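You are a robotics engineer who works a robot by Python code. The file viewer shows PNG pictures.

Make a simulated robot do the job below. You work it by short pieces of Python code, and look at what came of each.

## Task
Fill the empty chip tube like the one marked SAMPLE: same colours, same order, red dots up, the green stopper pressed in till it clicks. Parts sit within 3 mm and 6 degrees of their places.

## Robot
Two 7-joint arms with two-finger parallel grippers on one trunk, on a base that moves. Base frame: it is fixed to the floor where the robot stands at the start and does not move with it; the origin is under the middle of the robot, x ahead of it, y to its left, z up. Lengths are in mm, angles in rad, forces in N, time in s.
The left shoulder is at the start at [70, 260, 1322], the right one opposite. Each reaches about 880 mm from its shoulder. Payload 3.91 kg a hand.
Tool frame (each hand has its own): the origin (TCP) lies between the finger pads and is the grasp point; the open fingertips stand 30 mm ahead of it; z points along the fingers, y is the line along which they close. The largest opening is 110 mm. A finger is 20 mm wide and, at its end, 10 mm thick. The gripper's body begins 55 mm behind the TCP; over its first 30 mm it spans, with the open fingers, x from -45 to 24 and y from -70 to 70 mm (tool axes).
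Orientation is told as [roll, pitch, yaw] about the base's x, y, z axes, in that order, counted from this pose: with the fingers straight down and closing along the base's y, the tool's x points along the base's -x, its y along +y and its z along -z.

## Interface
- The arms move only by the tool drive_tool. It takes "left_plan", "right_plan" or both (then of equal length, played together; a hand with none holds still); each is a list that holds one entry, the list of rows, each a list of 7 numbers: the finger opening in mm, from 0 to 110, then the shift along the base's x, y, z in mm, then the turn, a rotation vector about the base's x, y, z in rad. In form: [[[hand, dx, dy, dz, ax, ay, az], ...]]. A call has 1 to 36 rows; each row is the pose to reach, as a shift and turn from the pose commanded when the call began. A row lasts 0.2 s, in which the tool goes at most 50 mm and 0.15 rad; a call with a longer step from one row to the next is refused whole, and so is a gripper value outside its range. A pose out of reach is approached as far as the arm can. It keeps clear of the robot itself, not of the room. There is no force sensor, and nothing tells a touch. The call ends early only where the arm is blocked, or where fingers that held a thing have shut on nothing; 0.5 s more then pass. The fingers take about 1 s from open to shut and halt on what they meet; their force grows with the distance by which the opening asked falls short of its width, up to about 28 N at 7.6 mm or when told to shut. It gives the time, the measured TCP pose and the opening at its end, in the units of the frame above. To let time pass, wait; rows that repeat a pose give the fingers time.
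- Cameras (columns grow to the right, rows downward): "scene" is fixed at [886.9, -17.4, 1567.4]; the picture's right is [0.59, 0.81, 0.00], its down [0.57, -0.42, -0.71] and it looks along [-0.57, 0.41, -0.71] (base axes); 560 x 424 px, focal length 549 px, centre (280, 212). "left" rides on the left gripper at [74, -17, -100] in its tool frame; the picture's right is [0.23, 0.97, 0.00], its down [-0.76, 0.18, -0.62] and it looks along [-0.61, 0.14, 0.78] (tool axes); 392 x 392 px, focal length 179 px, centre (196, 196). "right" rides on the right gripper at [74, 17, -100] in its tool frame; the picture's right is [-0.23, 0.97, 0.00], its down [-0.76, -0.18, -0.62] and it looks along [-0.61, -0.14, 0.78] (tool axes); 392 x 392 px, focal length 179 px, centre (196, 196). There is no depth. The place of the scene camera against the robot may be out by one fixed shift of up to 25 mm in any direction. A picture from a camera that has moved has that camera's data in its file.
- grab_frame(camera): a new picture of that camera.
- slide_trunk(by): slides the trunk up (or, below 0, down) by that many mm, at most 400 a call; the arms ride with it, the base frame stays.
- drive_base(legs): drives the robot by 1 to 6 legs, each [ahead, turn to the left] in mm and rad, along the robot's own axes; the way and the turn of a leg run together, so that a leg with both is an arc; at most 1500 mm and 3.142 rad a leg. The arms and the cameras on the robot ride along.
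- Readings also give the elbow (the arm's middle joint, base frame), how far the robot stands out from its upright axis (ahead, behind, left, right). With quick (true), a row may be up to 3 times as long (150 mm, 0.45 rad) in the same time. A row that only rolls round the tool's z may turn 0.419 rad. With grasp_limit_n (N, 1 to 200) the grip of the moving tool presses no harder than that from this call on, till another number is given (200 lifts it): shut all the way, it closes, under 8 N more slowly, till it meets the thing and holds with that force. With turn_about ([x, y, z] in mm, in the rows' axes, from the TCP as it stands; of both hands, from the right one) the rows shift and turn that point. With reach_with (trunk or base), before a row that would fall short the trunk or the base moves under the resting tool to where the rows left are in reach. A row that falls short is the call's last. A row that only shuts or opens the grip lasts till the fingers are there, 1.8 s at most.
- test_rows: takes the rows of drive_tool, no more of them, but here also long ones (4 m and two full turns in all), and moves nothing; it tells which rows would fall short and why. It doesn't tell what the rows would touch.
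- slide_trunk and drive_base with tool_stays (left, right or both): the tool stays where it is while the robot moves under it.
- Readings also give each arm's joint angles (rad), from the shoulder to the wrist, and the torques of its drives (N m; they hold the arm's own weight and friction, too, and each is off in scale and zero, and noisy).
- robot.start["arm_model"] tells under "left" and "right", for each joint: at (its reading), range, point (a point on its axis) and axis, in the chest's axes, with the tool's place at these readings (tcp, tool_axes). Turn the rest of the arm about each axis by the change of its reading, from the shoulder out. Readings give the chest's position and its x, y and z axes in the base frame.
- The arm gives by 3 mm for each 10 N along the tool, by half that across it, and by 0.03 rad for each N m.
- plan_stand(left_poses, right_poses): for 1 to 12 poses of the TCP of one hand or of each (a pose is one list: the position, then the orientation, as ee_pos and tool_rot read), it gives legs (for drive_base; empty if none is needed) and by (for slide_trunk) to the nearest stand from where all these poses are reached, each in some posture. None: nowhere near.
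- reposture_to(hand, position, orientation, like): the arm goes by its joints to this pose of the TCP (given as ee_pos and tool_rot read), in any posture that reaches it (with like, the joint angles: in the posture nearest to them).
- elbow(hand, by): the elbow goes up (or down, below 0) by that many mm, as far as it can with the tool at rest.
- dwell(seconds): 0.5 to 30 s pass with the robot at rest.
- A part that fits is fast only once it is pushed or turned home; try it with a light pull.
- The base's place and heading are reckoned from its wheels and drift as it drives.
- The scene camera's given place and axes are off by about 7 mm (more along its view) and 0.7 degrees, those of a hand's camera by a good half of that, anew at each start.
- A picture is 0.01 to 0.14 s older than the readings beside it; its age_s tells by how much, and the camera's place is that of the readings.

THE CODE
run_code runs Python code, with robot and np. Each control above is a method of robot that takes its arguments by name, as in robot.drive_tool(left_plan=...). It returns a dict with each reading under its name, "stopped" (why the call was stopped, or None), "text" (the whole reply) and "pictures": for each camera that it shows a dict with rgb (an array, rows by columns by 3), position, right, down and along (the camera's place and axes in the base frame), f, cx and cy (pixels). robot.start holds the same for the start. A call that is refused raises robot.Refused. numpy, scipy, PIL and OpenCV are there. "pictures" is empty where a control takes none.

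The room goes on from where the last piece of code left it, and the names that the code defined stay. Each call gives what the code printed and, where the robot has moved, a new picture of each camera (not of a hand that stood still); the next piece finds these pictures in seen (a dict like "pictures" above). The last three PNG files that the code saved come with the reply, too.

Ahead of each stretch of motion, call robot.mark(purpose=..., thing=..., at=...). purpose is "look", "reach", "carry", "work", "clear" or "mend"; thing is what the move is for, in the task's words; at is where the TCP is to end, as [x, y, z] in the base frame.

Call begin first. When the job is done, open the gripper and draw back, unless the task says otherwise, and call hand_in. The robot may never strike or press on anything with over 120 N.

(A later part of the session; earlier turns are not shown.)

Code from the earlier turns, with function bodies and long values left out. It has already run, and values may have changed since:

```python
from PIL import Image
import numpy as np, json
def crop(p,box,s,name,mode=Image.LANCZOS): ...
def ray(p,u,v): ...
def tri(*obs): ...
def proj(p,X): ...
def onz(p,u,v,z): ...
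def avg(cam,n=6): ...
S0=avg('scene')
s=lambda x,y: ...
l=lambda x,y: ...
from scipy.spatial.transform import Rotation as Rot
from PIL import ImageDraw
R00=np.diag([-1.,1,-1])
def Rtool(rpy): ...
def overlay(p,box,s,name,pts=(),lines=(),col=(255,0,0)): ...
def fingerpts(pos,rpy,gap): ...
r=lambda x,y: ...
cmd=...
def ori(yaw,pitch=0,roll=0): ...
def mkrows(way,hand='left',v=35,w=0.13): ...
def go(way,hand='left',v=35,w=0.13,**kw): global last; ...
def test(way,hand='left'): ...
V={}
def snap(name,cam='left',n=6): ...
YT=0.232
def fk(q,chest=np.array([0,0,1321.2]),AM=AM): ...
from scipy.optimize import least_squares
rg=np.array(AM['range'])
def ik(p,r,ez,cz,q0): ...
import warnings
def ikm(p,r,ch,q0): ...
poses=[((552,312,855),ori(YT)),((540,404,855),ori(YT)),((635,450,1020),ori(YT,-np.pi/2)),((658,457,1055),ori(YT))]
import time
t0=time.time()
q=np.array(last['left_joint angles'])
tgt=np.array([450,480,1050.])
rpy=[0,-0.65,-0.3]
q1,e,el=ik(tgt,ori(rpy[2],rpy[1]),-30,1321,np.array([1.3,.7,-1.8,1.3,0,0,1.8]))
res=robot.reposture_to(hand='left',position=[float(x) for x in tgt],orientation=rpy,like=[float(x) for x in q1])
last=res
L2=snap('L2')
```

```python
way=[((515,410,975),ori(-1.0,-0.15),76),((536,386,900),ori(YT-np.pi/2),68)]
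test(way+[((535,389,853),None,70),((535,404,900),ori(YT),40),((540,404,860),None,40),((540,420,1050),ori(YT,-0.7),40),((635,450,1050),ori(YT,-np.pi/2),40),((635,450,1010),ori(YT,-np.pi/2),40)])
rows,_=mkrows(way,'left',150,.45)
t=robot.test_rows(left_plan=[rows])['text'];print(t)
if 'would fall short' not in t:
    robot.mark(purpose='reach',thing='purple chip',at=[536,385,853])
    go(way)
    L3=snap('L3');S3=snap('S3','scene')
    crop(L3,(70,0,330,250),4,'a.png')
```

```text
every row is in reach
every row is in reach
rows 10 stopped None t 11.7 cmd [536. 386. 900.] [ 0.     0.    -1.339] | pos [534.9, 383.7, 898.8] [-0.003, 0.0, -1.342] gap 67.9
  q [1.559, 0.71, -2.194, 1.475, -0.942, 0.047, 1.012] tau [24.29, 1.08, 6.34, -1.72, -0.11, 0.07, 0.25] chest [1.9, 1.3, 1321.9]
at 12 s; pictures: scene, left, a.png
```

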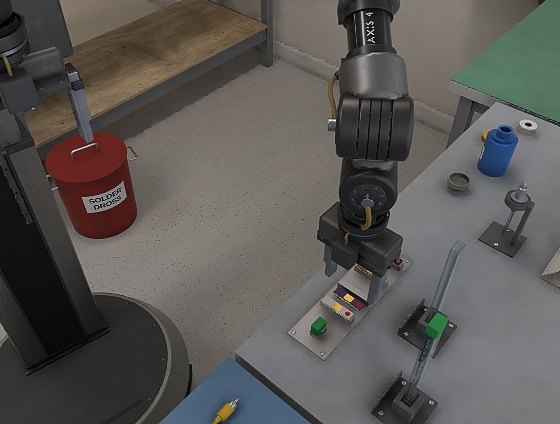

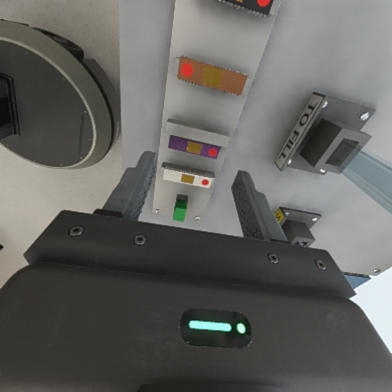

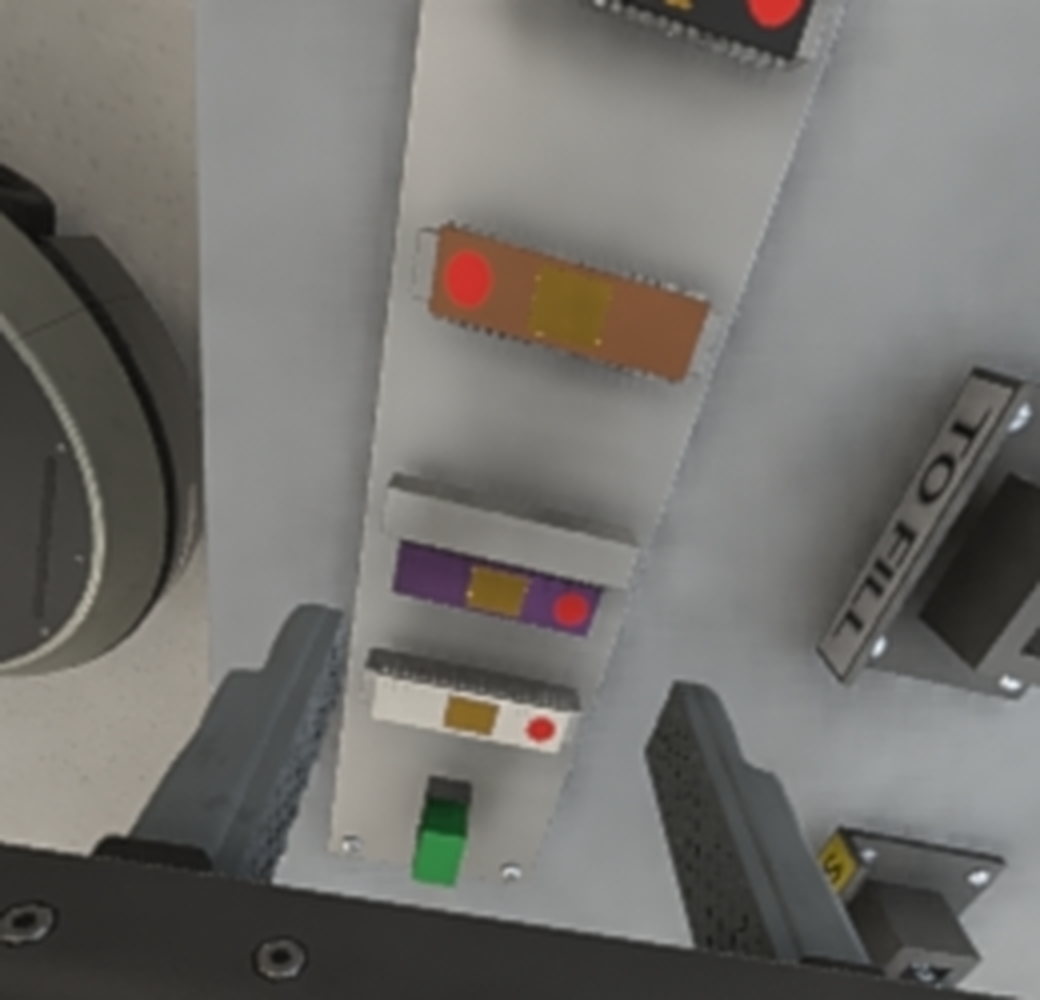

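```python
import cv2
from scipy import ndimage as ndi
a_=np.array([np.cos(YT),np.sin(YT),0]);b_=np.array([-np.sin(YT),np.cos(YT),0])
X0={'kd':(528.8,499.6,837.5),'bd':(501.9,444.8,837),'wd':(561.5,362.3,837),'pd':(554.5,393.3,827),
'kg':(510,495,837),'bg':(520.7,449.3,837),'wg':(542.7,357.8,837),'pg':(535.5,388.8,827)}
for n,uv in {'t1':(118,140),'t2':(167,307),'t3':(828,145),'t4':(820,307),'e1':(496,497),'e2':(506,585),'e3':(642,498),'e4':(646,585),'s4':(353,659),'s3':(339,580)}.items():
    X0[n]=tuple(onz(*l(*uv),823))
def feat(p,n,uv,rad):
    im=p['rgb'].astype(float);H,W=im.shape[:2]
    x0,y0=int(uv[0]-rad),int(uv[1]-rad);x1,y1=int(uv[0]+rad)+1,int(uv[1]+rad)+1
    if x0<0 or y0<0 or x1>W or y1>H: return None
    w=cv2.resize(im[y0:y1,x0:x1],None,fx=6,fy=6,interpolation=cv2.INTER_CUBIC)
    R_,G,B=w[...,0],w[...,1],w[...,2]
    if n[1]=='d': sc=R_-1.0*G
    elif n[1]=='g': sc=G-B
    else: sc=B
    bg=np.percentile(sc,85 if n[1] in 'd' else 60);mx=sc.max()
    if n=='bd': bg=50*mx/150
    if n=='bg': bg=25
    if mx-bg<25: return None
    m=sc>(bg+(mx-bg)*0.5)
    lab,k=ndi.label(m)
    if n[1] in 'dg': m=lab==lab.flat[sc.argmax()]
    cy,cx=ndi.center_of_mass(m)
    return np.array([x0+(cx+.5)/6,y0+(cy+.5)/6])
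OBS={}
def detect(vn,names=None,pp=None,off=(0,0)):
    p=pp or V[vn];out={}
    for n in names or X0:
        X=np.array(X0[n]);z=(X-p['position'])@p['along']
        if z<20: continue
        uv=proj(p,X)+off;rad=max(4,(11 if n[1] in 'dg' else 5.5)*p['f']/z)
        f=feat(p,n,uv,rad)
        if f is not None: out[n]=f
    OBS[vn]=out
def sheet(vns,name):
    names=list(X0);T=64
    im=Image.new('RGB',(T*len(names),T*len(vns)));d=ImageDraw.Draw(im)
    for j,vn in enumerate(vns):
        for i,n in enumerate(names):
            if n in OBS[vn]:
                u,v=OBS[vn][n]
                t=Image.fromarray(V[vn]['rgb']).transform((T,T),Image.EXTENT,(u-8,v-8,u+8,v+8),Image.BICUBIC)
                im.paste(t,(i*T,j*T));d.ellipse([i*T+T/2-1,j*T+T/2-1,i*T+T/2+1,j*T+T/2+1],fill=(0,255,255));d.text((i*T,j*T),vn+n,fill=(0,255,0))
    im.save(name)
for vn in ('L0','L1','L2','L3','R0'): detect(vn)
offS=np.array(s(394,388)[1:])-proj(S0,X0['pg']);print(offS)
detect('S0',off=offS)
sheet(['L0','L1','L2','L3','R0','S0'],'a.png')
for vn in ('L0','L1','L2','L3'):
    p=V[vn];Rc=np.array([p['right'],p['down'],p['along']]).T
    Rt=Rtool(p['ee'][1]);print(vn,(Rt.T@(p['position']-p['ee'][0])).round(1),(Rt.T@Rc).T.round(4).tolist())
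    Rt=p['cmd'][1].as_matrix()@R00;print('  cmd',(Rt.T@(p['position']-p['cmd'][0])).round(1),(Rt.T@Rc).T.round(4).tolist())
```

```text
[-6.37774452 -7.87453378]
L0 [  74.9  -17.7 -100. ] [[0.2277, 0.9737, 0.0015], [-0.7625, 0.1793, -0.6215], [-0.6055, 0.1404, 0.7833]]
  cmd [  74.2  -17.  -100. ] [[0.2277, 0.9737, 0.0015], [-0.7625, 0.1793, -0.6215], [-0.6055, 0.1404, 0.7833]]
L1 [  74.8  -17.  -101. ] [[0.2258, 0.9742, 0.0], [-0.7618, 0.1765, -0.6233], [-0.6071, 0.1408, 0.7819]]
  cmd [  74.4  -17.8 -100.5] [[0.2278, 0.9738, 0.0022], [-0.7608, 0.1793, -0.6237], [-0.6076, 0.1404, 0.7816]]
L2 [  74.6  -16.5 -101.2] [[0.2273, 0.9738, 0.001], [-0.7618, 0.1785, -0.6228], [-0.6066, 0.1409, 0.7824]]
  cmd [  73.2  -17.6 -100.6] [[0.2297, 0.9733, 0.0003], [-0.7639, 0.1804, -0.6197], [-0.6031, 0.1422, 0.7849]]
L3 [ 74.8 -15.9 -98.9] [[0.2295, 0.9733, -0.0024], [-0.7618, 0.178, -0.6229], [-0.6059, 0.1447, 0.7823]]
  cmd [ 72.9 -17.  -97.7] [[0.2264, 0.9741, 0.0005], [-0.7623, 0.1775, -0.6224], [-0.6063, 0.1405, 0.7827]]
at 12 s; pictures: a.png
```

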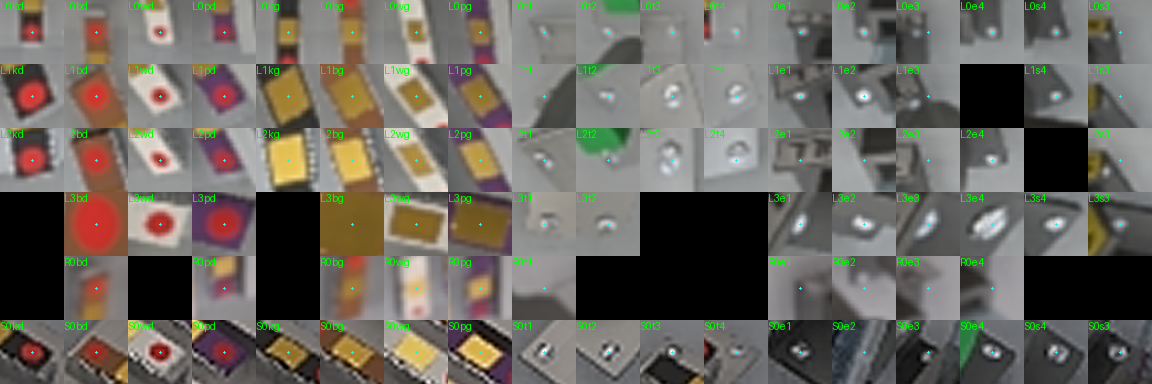

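```python
bad={'L0':['e3','s3'],'L1':['t1','s3','t3','t4'],'L2':['t2','t3','t4','e1','e2','e3'],'R0':list(X0),'S0':['e2']}
for vn,ns in bad.items():
    for n in ns: OBS[vn].pop(n,None)
Rcn=np.array([[0.2272,0.9738,0],[-0.7618,0.1777,-0.6229],[-0.6066,0.1415,0.7823]]).T
Rcn=Rot.from_matrix(Rcn).as_matrix();tcn=np.array([74.4,-17.2,-100.1])
def camR(p): return Rot.from_matrix(np.array([p['right'],p['down'],p['along']]).T).as_matrix()
def toolpose(p):
    Rt=camR(p)@Rcn.T;return p['position']-Rt@tcn,Rt
def corr(p,e):
    R=camR(p);o=dict(p);o['position']=p['position']+R@e[:3];R2=R@Rot.from_rotvec(e[3:6]).as_matrix()
    o['right'],o['down'],o['along']=R2.T;return o
TC=dict(position=tcn,right=Rcn[:,0],down=Rcn[:,1],along=Rcn[:,2],f=178.7,cx=196,cy=196)
def grid(p,box,s,name,step=5):
    im=Image.fromarray(p['rgb']).crop(box); im=im.resize((int(im.width*s),int(im.height*s)),Image.BICUBIC);d=ImageDraw.Draw(im)
    for x in range(box[0],box[2]):
        if x%step==0: d.line([((x-box[0])*s,0),((x-box[0])*s,8)],fill=(255,255,0));d.text(((x-box[0])*s+2,8),str(x),fill=(255,255,0))
    for y in range(box[1],box[3]):
        if y%step==0: d.line([(0,(y-box[1])*s),(8,(y-box[1])*s)],fill=(255,255,0));d.text((10,(y-box[1])*s-4),str(y),fill=(255,255,0))
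    im.save(name)
TOBS=[]
def bundle(verbose=True):
    vns=[v for v in OBS if OBS[v]];names=[n for n in X0 if sum(n in OBS[v] for v in vns)>=2]
    lv=[v for v in vns if V[v]['cam']=='left']
    def un(x):
        E={'left':x[:6],'scene':x[6:12],'right':x[12:18]};ex=x[18:22]
        D={v:x[22+6*i:28+6*i] for i,v in enumerate(lv)}
        return E,ex,D,dict(zip(names,x[22+6*len(lv):].reshape(-1,3)))
    def f(x,rep=False):
        E,ex,D,X=un(x);r=[E['left'][:3]/3,E['left'][3:]/.006,E['scene'][:3]/20,E['scene'][3:]/.012,E['right'][:3]/3,E['right'][3:]/.006]
        for v in vns:
            p=corr(V[v],E[V[v]['cam']]+D.get(v,0))
            ns=[n for n in OBS[v] if n in X]
            e=proj(p,np.array([X[n] for n in ns]))-np.array([OBS[v][n] for n in ns])
            sg=np.array([0.2 if n[1] in 'dg' else 0.5 for n in ns])[:,None]
            r.append((e/sg).ravel())
            if v in D: r+=[D[v][:3]/.3,D[v][3:]/.001]
            if rep: print(v,'rms',np.sqrt((e**2).mean()).round(2),'worst',ns[np.abs(e).max(1).argmax()],np.abs(e).max().round(2),D[v].round(3) if v in D else '')
        pc=corr(TC,E['left'])
        for fn,uv,sg in TOBS:
            e=proj(pc,fn(ex))-uv;r.append(e/sg)
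            if rep: print('  tool',np.round(fn(ex),1),e.round(2))
        r.append((ex-np.array([24,-62,25,45]))/np.array([1,20,20,20]))
        return np.concatenate(r)
    x0=np.r_[np.zeros(18),[24,-62,25,45],np.zeros(6*len(lv)),np.array([X0[n] for n in names]).ravel()]
    s_=least_squares(f,x0,loss='soft_l1',f_scale=1.5,x_scale='jac',max_nfev=40)
    E,ex,D,X=un(s_.x)
    if verbose:
        f(s_.x,True);print({k:v.round(4) for k,v in E.items()},ex.round(1))
        for n in X: print(n,X[n].round(1),'a,b',round(X[n]@a_,1),round(X[n]@b_,1))
    return E,D,X
E,D,X=bundle()
grid(L2,(60,135,170,255),9,'a.png');grid(L2,(230,165,340,280),9,'b.png')
for vn in ('L0','L1','L2','L3'): print(toolpose(V[vn])[0].round(1),V[vn]['cmd'][0],V[vn]['ee'][0])
```

```text
L0 rms 0.18 worst e1 0.63 [-0.051  0.035 -0.082 -0.    -0.    -0.   ]
L1 rms 0.7 worst e3 3.15 [ 0.083  0.01   0.098 -0.     0.     0.   ]
L2 rms 0.84 worst s3 3.11 [ 0.069 -0.108  0.019  0.     0.     0.   ]
L3 rms 0.28 worst s3 0.98 [-0.096  0.077 -0.07  -0.    -0.    -0.   ]
S0 rms 0.19 worst e1 0.71 
{'left': array([ 5.0850e-01,  1.7324e+00, -5.3688e+00,  1.4000e-03, -3.9000e-03,
        2.0000e-03]), 'scene': array([ 7.8968e+00,  8.5773e+00,  9.8582e+00, -2.3000e-03,  1.0000e-03,
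       -1.2000e-03]), 'right': array([-0.,  0.,  0., -0.,  0.,  0.])} [ 24. -62.  25.  45.]
kd [527.5 498.7 840.5] a,b 628.0 364.0
bd [499.8 443.7 840.6] a,b 588.5 316.9
wd [559.3 360.6 840.7] a,b 627.2 222.3
pd [552.2 391.2 831. ] a,b 627.3 253.7
kg [508.4 494.3 840.3] a,b 608.4 364.2
bg [518.9 448.2 840.4] a,b 608.0 316.9
wg [540.1 356.1 840.5] a,b 607.5 222.4
pg [532.9 387.1 831. ] a,b 607.6 254.2
t1 [528.1 279.8 824.8] a,b 578.3 150.9
t2 [583.9 292.3 823.9] a,b 635.4 150.2
t3 [475.5 510.2 825.2] a,b 580.0 387.2
t4 [530.5 523.1 823.8] a,b 636.6 387.1
e1 [634.2 417.  827. ] a,b 713.1 260.0
e2 [671.7 426.1 831.3] a,b 751.7 260.2
e3 [619.  474.1 828.9] a,b 711.5 319.1
e4 [663.2 483.5 826.4] a,b 756.6 318.0
s4 [731.7 365.1 826.6] a,b 796.0 187.1
s3 [688.9 357.3 825.1] a,b 752.6 189.4
[ 440.4  474.2 1153.6] [ 440.3  474.1 1153.8] [441.0, 474.8, 1153.8]
[ 504.8  414.3 1000.5] [ 505.  415. 1000.] [505.0, 414.0, 999.5]
[ 450.3  479.5 1050.6] [ 450.  480. 1050.] [450.9, 478.7, 1049.9]
[536.4 384.6 897.5] [536. 386. 900.] [534.9, 383.7, 898.8]
at 12 s; pictures: a.png, b.png
```

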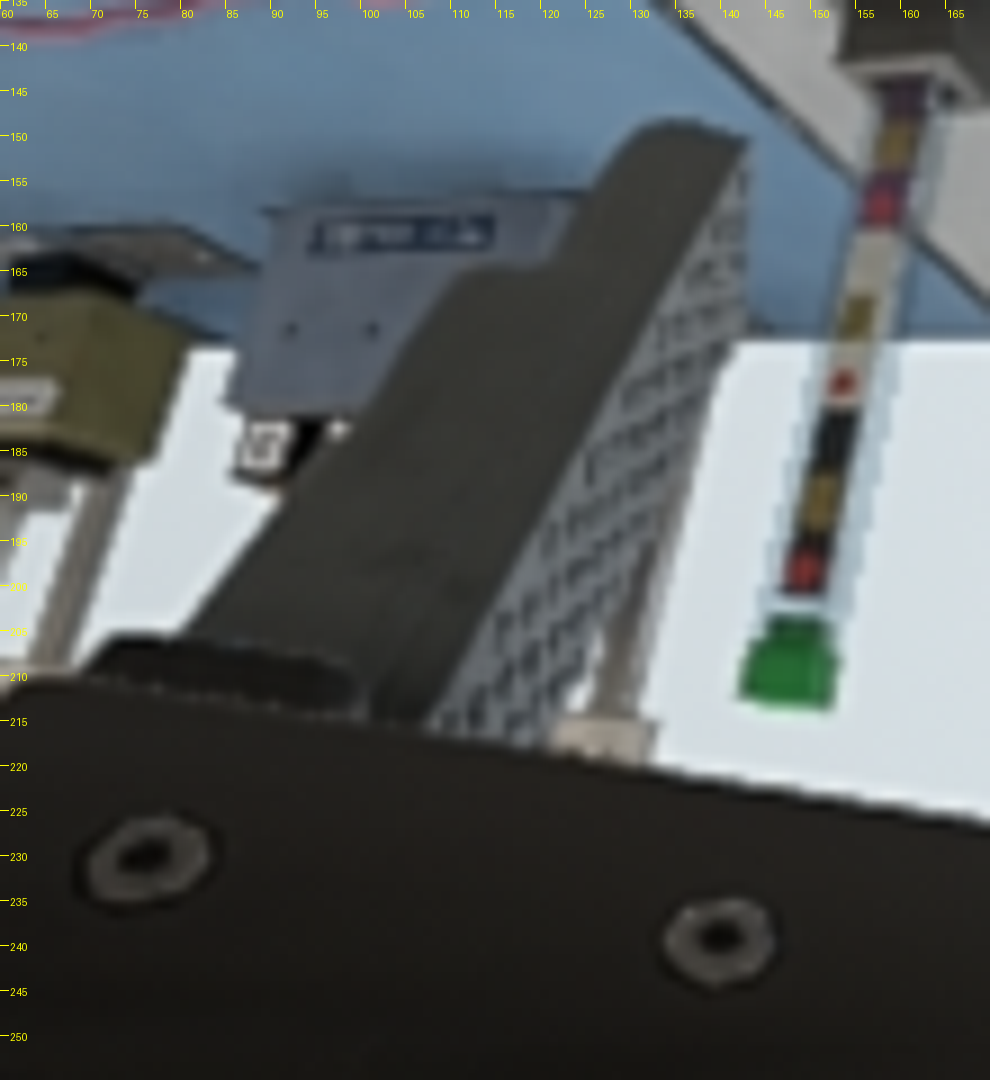

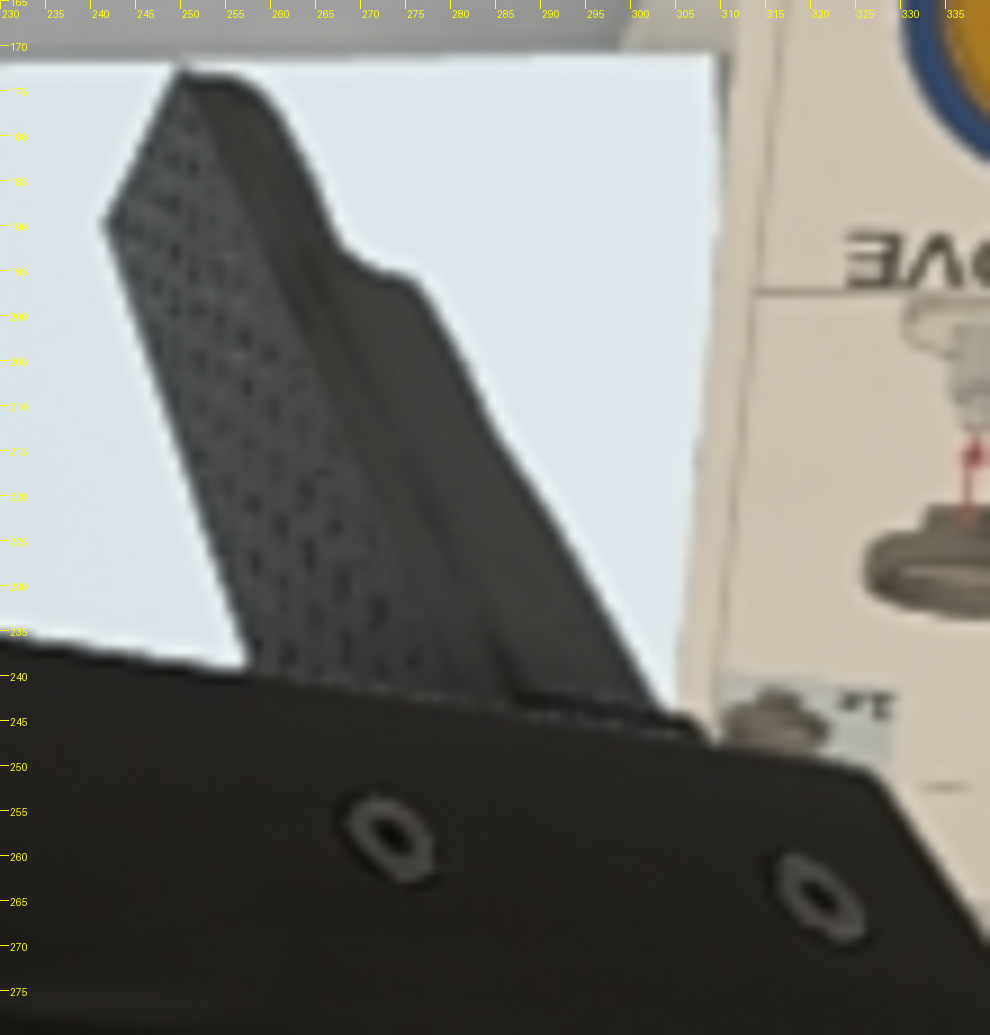

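```python
for vn,n in (('L1','e3'),('L2','s3'),('L3','s3'),('L1','e1'),('L0','e1')): OBS[vn].pop(n,None)
TOBS=[(lambda ex:np.array([10,-44,30.]),np.array([143.0,150.3]),.5),(lambda ex:np.array([-10,-44,30.]),np.array([142.7,171.5]),.7),
(lambda ex:np.array([10,44,30.]),np.array([250.0,172.0]),.5),(lambda ex:np.array([-10,44,30.]),np.array([241.3,189.8]),.5),
(lambda ex:np.array([ex[0],-ex[3],ex[1]]),np.array([76.2,230.]),.3),(lambda ex:np.array([ex[0],-ex[2],ex[1]]),np.array([139.8,239.]),.3),
(lambda ex:np.array([ex[0],ex[2],ex[1]]),np.array([273.4,257.8]),.3),(lambda ex:np.array([ex[0],ex[3],ex[1]]),np.array([321.,264.3]),.3)]
E,D,X=bundle()
def C(vn): return corr(V[vn],E[V[vn]['cam']]+D.get(vn,0))
def rect(p,org,ex,ey,xr,yr,s=10,name=None,step=5):
    xs=np.arange(xr[0],xr[1],1/s)+.5/s;ys=np.arange(yr[1],yr[0],-1/s)-.5/s
    G=np.array(org)+xs[None,:,None]*np.array(ex)+ys[:,None,None]*np.array(ey)
    uv=(proj(p,G)-.5).astype(np.float32)
    arr=cv2.remap(p['rgb'],uv[...,0],uv[...,1],cv2.INTER_CUBIC)
    im=Image.fromarray(arr);d=ImageDraw.Draw(im)
    for x in range(int(np.ceil(xr[0])),int(xr[1])):
        if x%step==0:
            d.text(((x-xr[0])*s+2,0),str(x),fill=(255,255,0))
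            for y in range(int(np.ceil(yr[0])),int(yr[1])):
                if y%step==0: d.ellipse([(x-xr[0])*s-1,(yr[1]-y)*s-1,(x-xr[0])*s+1,(yr[1]-y)*s+1],fill=(0,255,255))
    for y in range(int(np.ceil(yr[0])),int(yr[1])):
        if y%step==0: d.text((0,(yr[1]-y)*s-4),str(y),fill=(255,255,0))
    if name: im.save(name)
    return im
def hcat(ims,name):
    o=Image.new('RGB',(sum(i.width for i in ims),max(i.height for i in ims)));x=0
    for i in ims: o.paste(i,(x,0));x+=i.width
    o.save(name)
zt=X['bg'][2];ez=np.array([0,0,1.])
rect(C('L3'),(0,0,zt),a_,b_,(570,650),(205,335),8,'a.png')
hcat([rect(C(v),(0,0,X['pg'][2]),a_,b_,(572,644),(210,290),7) for v in ('L3','L1','S0')],'b.png')
hcat([rect(C(v),(0,0,zt-4),a_,b_,(572,644),(210,290),7) for v in ('L3','L1','S0')],'c.png')
```

```text
L0 rms 0.13 worst e2 0.33 [-0.07   0.154  0.014 -0.001 -0.    -0.   ]
L1 rms 0.14 worst e2 0.48 [ 0.119  0.118  0.157 -0.     0.     0.   ]
L2 rms 0.12 worst t1 0.37 [ 0.109 -0.467 -0.18   0.004  0.     0.   ]
L3 rms 0.19 worst t2 0.65 [-0.154  0.217 -0.177 -0.    -0.     0.   ]
S0 rms 0.18 worst e1 0.6 
  tool [ 10. -44.  30.] [ 0.96 -0.4 ]
  tool [-10. -44.  30.] [0.2 0.1]
  tool [10. 44. 30.] [-0.68 -0.31]
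  tool [-10.  44.  30.] [-0.76  0.39]
  tool [ 23.6 -45.3 -63. ] [-0.08  0.12]
  tool [ 23.6 -24.9 -63. ] [0.09 0.01]
  tool [ 23.6  24.9 -63. ] [ 0.13 -0.13]
  tool [ 23.6  45.3 -63. ] [-0.09 -0.02]
{'left': array([ 0.4953, -0.2154, -2.1197,  0.0029, -0.0052,  0.0034]), 'scene': array([ 7.40720e+00,  1.41639e+01,  1.52627e+01,  1.50000e-03,
        2.00000e-03, -4.00000e-04]), 'right': array([-0.,  0., -0., -0., -0.,  0.])} [ 23.6 -63.   24.9  45.3]
kd [527.4 498.1 838.1] a,b 627.8 363.5
bd [499.9 443.5 838.2] a,b 588.4 316.7
wd [558.9 360.6 837.9] a,b 626.9 222.4
pd [551.8 391.1 828.3] a,b 627.0 253.7
kg [508.4 493.8 838. ] a,b 608.3 363.7
bg [518.8 447.9 837.9] a,b 607.9 316.6
wg [539.8 356.2 837.7] a,b 607.3 222.5
pg [532.7 387.1 828.3] a,b 607.4 254.2
t1 [527.7 280.2 821.9] a,b 578.0 151.3
t2 [583.3 292.5 821. ] a,b 634.9 150.6
t3 [475.5 509.8 822.9] a,b 580.0 386.8
t4 [530.4 522.5 821.4] a,b 636.3 386.6
e1 [633.3 416.7 823.9] a,b 712.2 259.9
e2 [671.4 425.5 828. ] a,b 751.2 259.7
e3 [618.6 473.1 826.6] a,b 710.8 318.2
e4 [662.6 482.7 823.6] a,b 755.8 317.4
s4 [730.6 364.7 823.6] a,b 794.9 187.0
at 12 s; pictures: a.png, b.png, c.png
```

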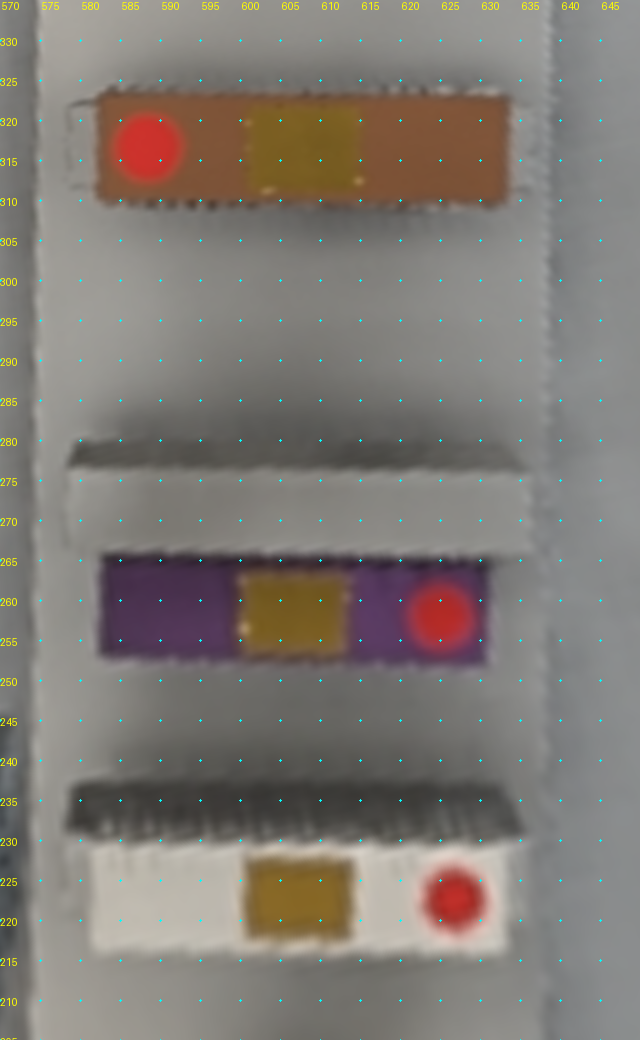

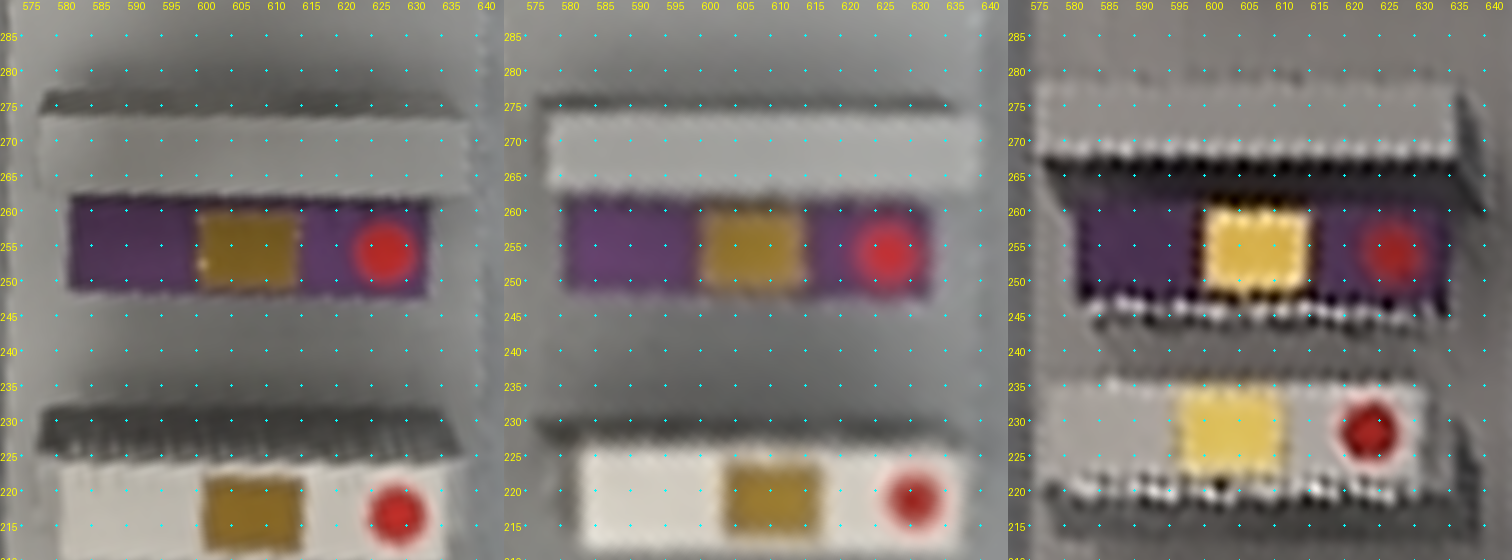

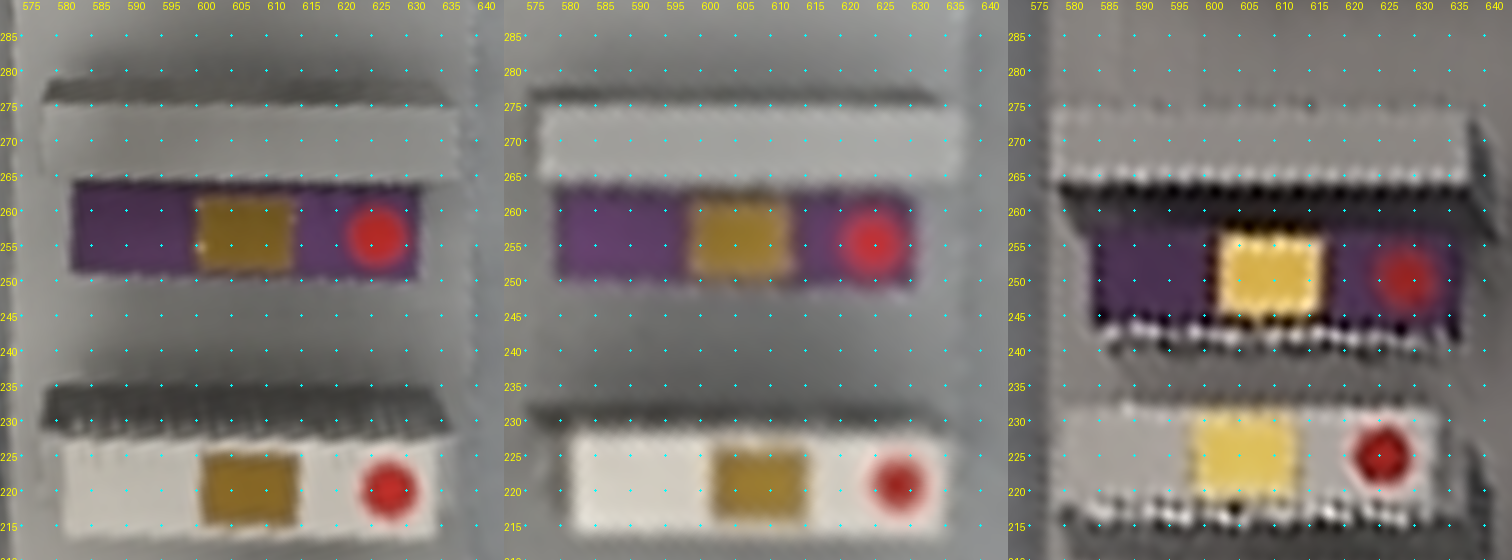

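```python
YR=0.225
def ab(a,b,z): return a*a_+b*b_+np.array([0,0,z])
def toab(p): return np.array([p@a_,p@b_,p[2]]).round(2)
def state(vn):
    p,R=toolpose(V[vn]);print(vn,'tool a,b,z',toab(p),'ee',toab(np.array(V[vn]['ee'][0])),'cmd',toab(V[vn]['cmd'][0]),'rot err',(Rot.from_matrix(R@R00)*V[vn]['cmd'][1].inv()).as_rotvec().round(4))
state('L3')
robot.mark(purpose='reach',thing='purple chip',at=list(ab(607.4,251.2,853)))
go([(ab(607.8,252.7,868),ori(YR-np.pi/2),66),(ab(607.8,252.7,855.5),None,66,12)])
snap('L4');snap('S4','scene');state('L4')
crop(V['L4'],(120,110,290,240),6,'a.png');crop(V['S4'],(300,250,400,340),8,'b.png')
```

```text
L3 tool a,b,z [610.46 250.92 897.55] ee [608.79 250.43 898.8 ] cmd [610.39 252.42 900.  ] rot err [ 0.0004  0.0008 -0.0008]
rows 3 stopped None t 12.6 cmd [533.4 385.7 855.5] [ 0.     0.    -1.346] | pos [534.0, 385.1, 856.6] [-0.001, 0.0, -1.34] gap 64.9
  q [1.45, 0.691, -2.145, 1.389, -0.915, 0.019, 0.96] tau [24.21, 1.41, 6.16, -1.46, 0.01, 0.02, 0.25] chest [-0.3, -0.9, 1318.4]
L4 tool a,b,z [607.62 252.47 856.68] ee [608.24 252.   856.6 ] cmd [607.8 252.7 855.5] rot err [-0.0007  0.0022  0.005 ]
at 13 s; pictures: scene, left, a.png, b.png
```

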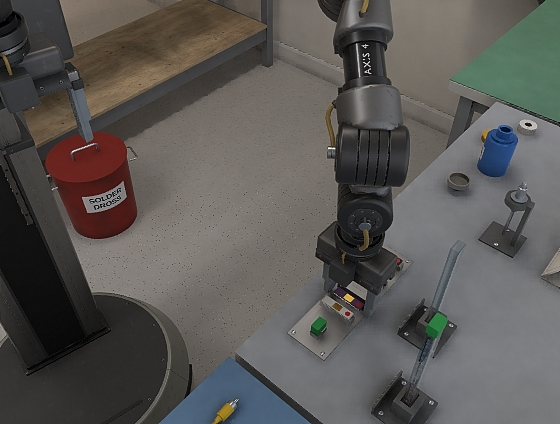

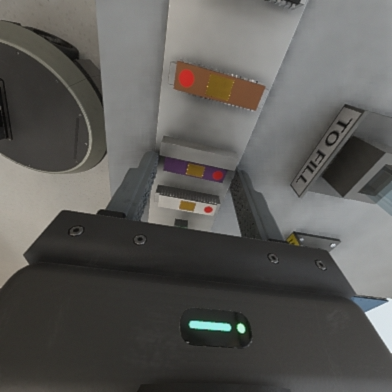

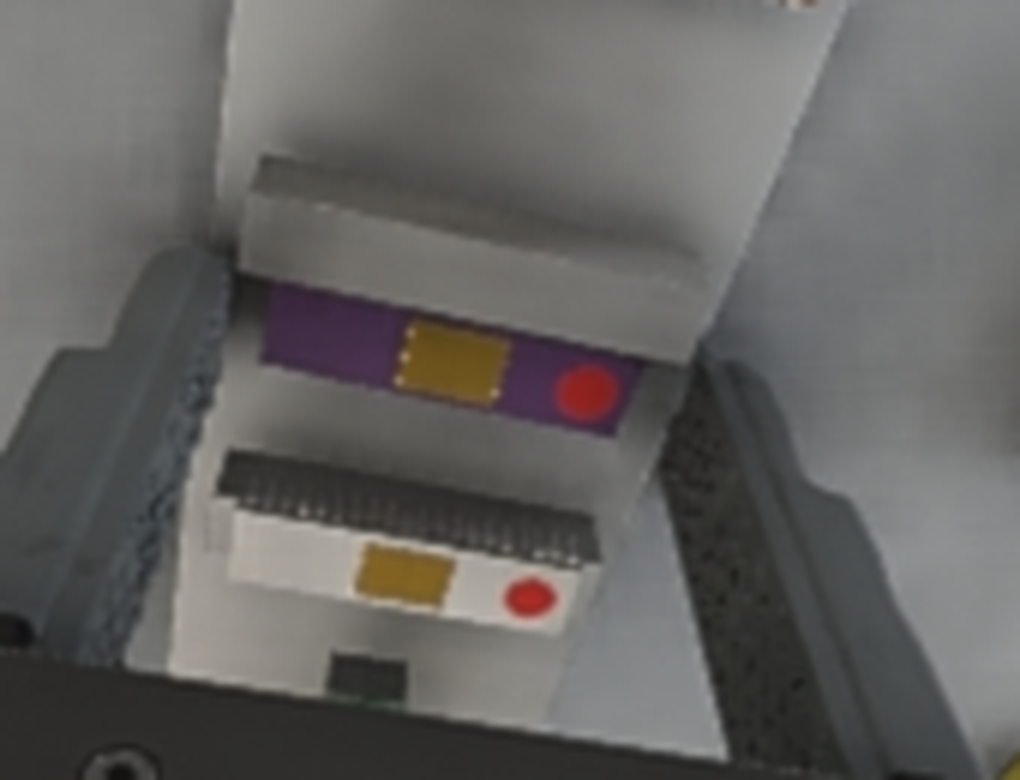

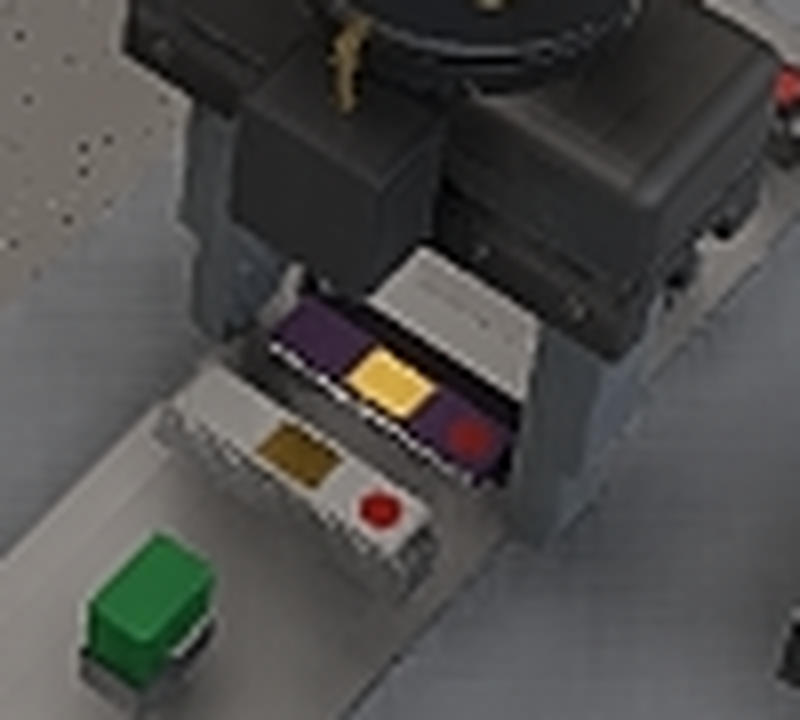

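```python
import inspect
for n in X: X0[n]=tuple(X[n])
detect('L4',['bd','bg','wd','wg','pd','pg'],corr(V['L4'],E['left']))
SOBS=[]
def bundle(verbose=True):
    vns=[v for v in OBS if OBS[v]];names=[n for n in X0 if sum(n in OBS[v] for v in vns)>=2]
    lv=[v for v in vns if V[v]['cam']=='left']
    def un(x):
        E={'left':x[:6],'scene':x[6:12],'right':x[12:18]};ex=x[18:22]
        D={v:x[22+6*i:28+6*i] for i,v in enumerate(lv)}
        return E,ex,D,dict(zip(names,x[22+6*len(lv):].reshape(-1,3)))
    def f(x,rep=False):
        E,ex,D,X=un(x);r=[E['left'][:3]/3,E['left'][3:]/.006,E['scene'][:3]/20,E['scene'][3:]/.012,E['right'][:3]/3,E['right'][3:]/.006]
        for v in vns:
            p=corr(V[v],E[V[v]['cam']]+D.get(v,0))
            ns=[n for n in OBS[v] if n in X]
            e=proj(p,np.array([X[n] for n in ns]))-np.array([OBS[v][n] for n in ns])
            sg=np.array([0.2 if n[1] in 'dg' else 0.5 for n in ns])[:,None]
            r.append((e/sg).ravel())
            if v in D: r+=[D[v][:3]/.6,D[v][3:]/.002]
            if rep: print(v,'rms',np.sqrt((e**2).mean()).round(2),'worst',ns[np.abs(e).max(1).argmax()],np.abs(e).max().round(2),D[v].round(3) if v in D else '')
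        pc=corr(TC,E['left'])
        for fn,uv,sg in TOBS:
            e=proj(pc,fn(ex))-uv;r.append(e/sg)
            if rep: print('  tool',np.round(fn(ex),1),e.round(2))
        r.append((ex-np.array([24,-62,25,45]))/np.array([1,20,20,20]))
        return np.concatenate(r)
    x0=np.r_[np.zeros(18),[24,-62,25,45],np.zeros(6*len(lv)),np.array([X0[n] for n in names]).ravel()]
    s_=least_squares(f,x0,loss='soft_l1',f_scale=1.5,x_scale='jac',max_nfev=40)
    E,ex,D,X=un(s_.x)
    if verbose:
        f(s_.x,True);print({k:v.round(4) for k,v in E.items()},ex.round(1))
        for n in X: print(n,toab(X[n]))
    return E,D,X
np.set_printoptions(suppress=True,linewidth=160)
E,D,X=bundle()
def truetool(vn): return toolpose(corr(V[vn],D.get(vn,np.zeros(6))))
for vn in D: print(vn,toab(truetool(vn)[0]));state(vn)
p,R=truetool('L4');print('chip in tool',R.T@(X['pg']-p))
def fingerlines(p,R,gap):
    L=[]
    for sy in(-1,1):
        c=[p+R@np.array([x,sy*(gap/2+t),30]) for x,t in((-10,0),(10,0),(10,10),(-10,10))]
        L+=[(c[i],c[(i+1)%4]) for i in range(4)]+[(k,k-R[:,2]*20) for k in c]
    return L
overlay(C('S4'),(310,265,385,330),12,'a.png',lines=fingerlines(p,R,64.9))
overlay(C('S3'),(310,245,395,315),12,'b.png',lines=fingerlines(*truetool('L3'),67.9))
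```

```text
L0 rms 0.13 worst e2 0.37 [-0.074  0.179  0.03  -0.001 -0.     0.   ]
L1 rms 0.13 worst e2 0.45 [ 0.08   0.073  0.196 -0.     0.     0.001]
L2 rms 0.11 worst t1 0.41 [ 0.049 -0.716 -0.31   0.004  0.001 -0.   ]
L3 rms 0.19 worst t2 0.64 [-0.368  0.239 -0.673 -0.001 -0.001  0.   ]
S0 rms 0.18 worst e1 0.61 
L4 rms 0.03 worst bg 0.05 [ 0.432  0.122  0.179 -0.     0.001 -0.   ]
  tool [ 10. -44.  30.] [ 0.62 -0.39]
  tool [-10. -44.  30.] [-0.11  0.24]
  tool [10. 44. 30.] [-0.37 -0.2 ]
  tool [-10.  44.  30.] [-0.51  0.62]
  tool [ 23.7 -44.8 -62.6] [-0.05  0.07]
  tool [ 23.7 -24.6 -62.6] [ 0.06 -0.01]
  tool [ 23.7  24.6 -62.6] [ 0.08 -0.11]
  tool [ 23.7  44.8 -62.6] [-0.06  0.03]
{'left': array([ 0.6422, -0.2144, -1.226 ,  0.0044, -0.0061,  0.0036]), 'scene': array([ 7.2949, 13.222 , 17.3788,  0.0004,  0.0024,  0.0015]), 'right': array([-0., -0.,  0., -0., -0.,  0.])} [ 23.7 -62.6  24.6  44.8]
kd [627.65 363.25 837.8 ]
bd [588.25 316.55 837.94]
wd [626.43 222.46 837.68]
pd [626.58 253.7  828.05]
kg [608.15 363.41 837.7 ]
bg [607.73 316.5  837.59]
wg [606.86 222.59 837.57]
pg [607.06 254.23 828.15]
t1 [577.56 151.61 821.78]
t2 [634.38 150.81 820.81]
t3 [579.94 386.61 822.53]
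t4 [636.16 386.29 821.01]
e1 [711.64 259.76 823.69]
e2 [750.15 259.71 828.19]
e3 [710.45 317.96 826.4 ]
e4 [755.33 317.13 823.33]
s4 [794.03 186.92 823.29]
L0 [ 537.85  360.08 1153.74]
L0 tool a,b,z [ 537.58  360.2  1153.57] ee [ 538.35  360.68 1153.8 ] cmd [ 537.51  360.16 1153.8 ] rot err [-0.0019  0.0013  0.0005]
L1 [ 586.7   287.11 1000.37]
L1 tool a,b,z [ 586.49  287.12 1000.48] ee [586.66 286.8  999.5 ] cmd [ 586.89  287.77 1000.  ] rot err [-0.0024 -0.0003  0.0006]
L2 [ 547.9   363.35 1049.53]
L2 tool a,b,z [ 548.5   363.16 1050.62] ee [ 548.88  362.2  1049.9 ] cmd [ 548.31  363.67 1050.  ] rot err [-0.0012  0.0045  0.0014]
L3 [609.95 250.98 898.27]
L3 tool a,b,z [610.46 250.92 897.55] ee [608.79 250.43 898.8 ] cmd [610.39 252.42 900.  ] rot err [ 0.0004  0.0008 -0.0008]
L4 [608.24 252.37 856.63]
L4 tool a,b,z [607.62 252.47 856.68] ee [608.24 252.   856.6 ] cmd [607.8 252.7 855.5] rot err [-0.0007  0.0022  0.005 ]
chip in tool [ 1.86489163 -1.13831881 28.47729352]
at 13 s; pictures: a.png, b.png
```

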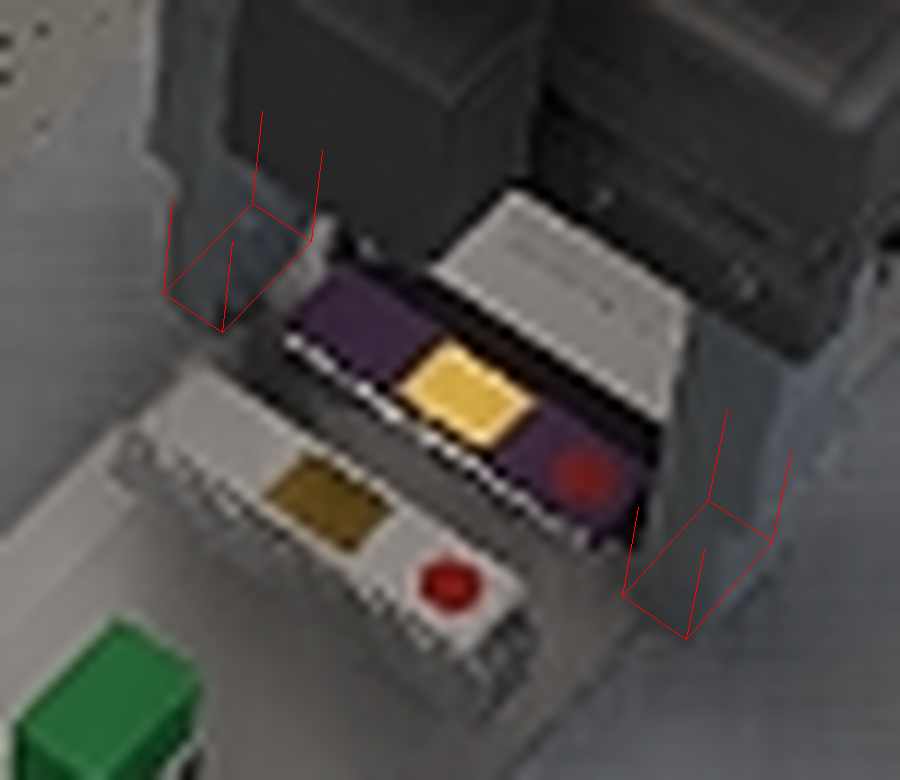

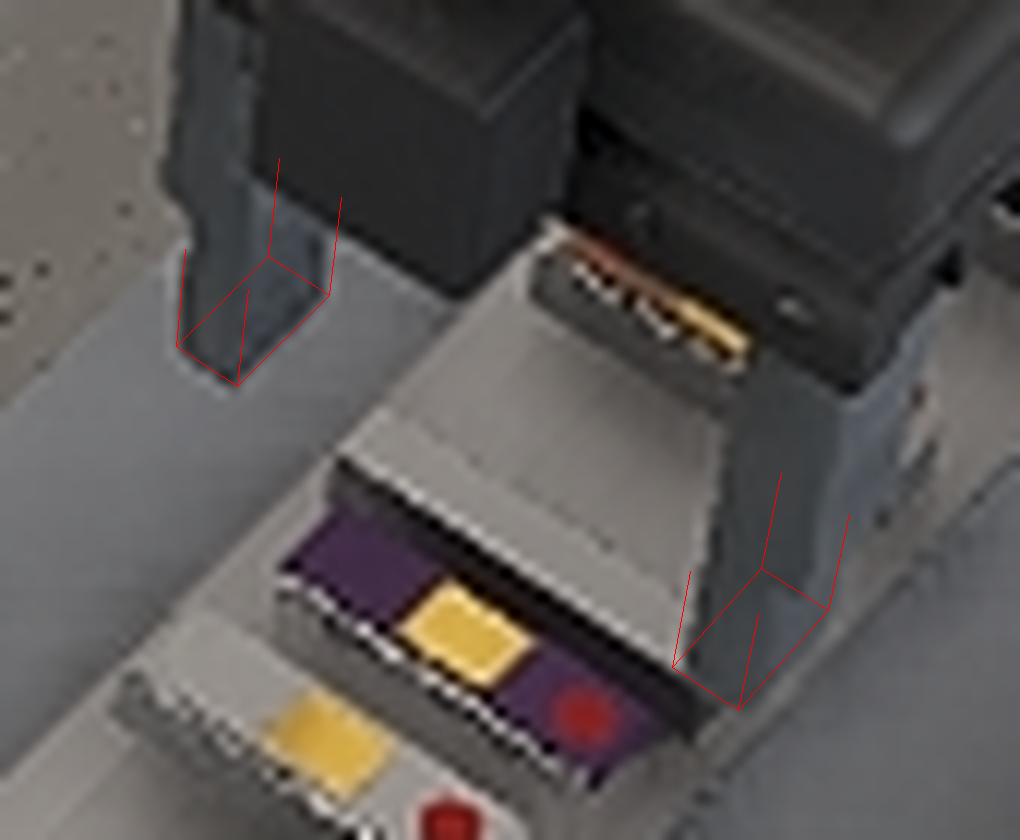

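```python
go([(ab(607.0,252.0,851.8),None,66),(ab(607.0,252.0,851.8),None,66),(ab(607.0,252.0,851.8),None,40)],grasp_limit_n=14)
snap('L5');state('L5')
if 47<last['left_finger_gap']<55:
    robot.mark(purpose='carry',thing='purple chip (onto its rail, to grip its sides)',at=list(ab(607.2,267.4,864)))
    go([(ab(607.0,252.0,870),None,40,10),(ab(607.2,267.4,871),None,40,10)])
    snap('L6');snap('S6','scene');state('L6')
    crop(V['L5'],(120,110,290,240),5,'a.png');crop(V['L6'],(120,110,290,240),5,'b.png');crop(V['S6'],(300,250,400,340),8,'c.png')
```

```text
rows 3 stopped None t 14.1 cmd [532.8 384.8 851.8] [ 0.     0.    -1.346] | pos [533.6, 384.1, 852.5] [0.002, 0.0, -1.347] gap 51.4
  q [1.443, 0.688, -2.145, 1.384, -0.909, 0.016, 0.953] tau [22.41, 1.26, 5.53, -1.75, -0.03, -0.08, 0.27] chest [-0.2, -1.2, 1318.4]
L5 tool a,b,z [606.42 249.82 853.56] ee [607.62 251.12 852.5 ] cmd [607.  252.  851.8] rot err [-0.0002  0.0015 -0.0013]
rows 4 stopped None t 15.3 cmd [529.5 399.8 871. ] [ 0.     0.    -1.346] | pos [531.3, 399.4, 871.3] [0.002, -0.001, -1.347] gap 51.4
  q [1.48, 0.737, -2.14, 1.421, -0.937, 0.021, 0.934] tau [23.64, 0.51, 6.32, -1.65, -0.14, 0.03, 0.25] chest [0.2, 1.9, 1319.3]
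L6 tool a,b,z [608.06 266.19 870.64] ee [608.9  266.54 871.3 ] cmd [607.2 267.4 871. ] rot err [-0.0021  0.0004 -0.0009]
at 15 s; pictures: scene, left, a.png, b.png, c.png
```

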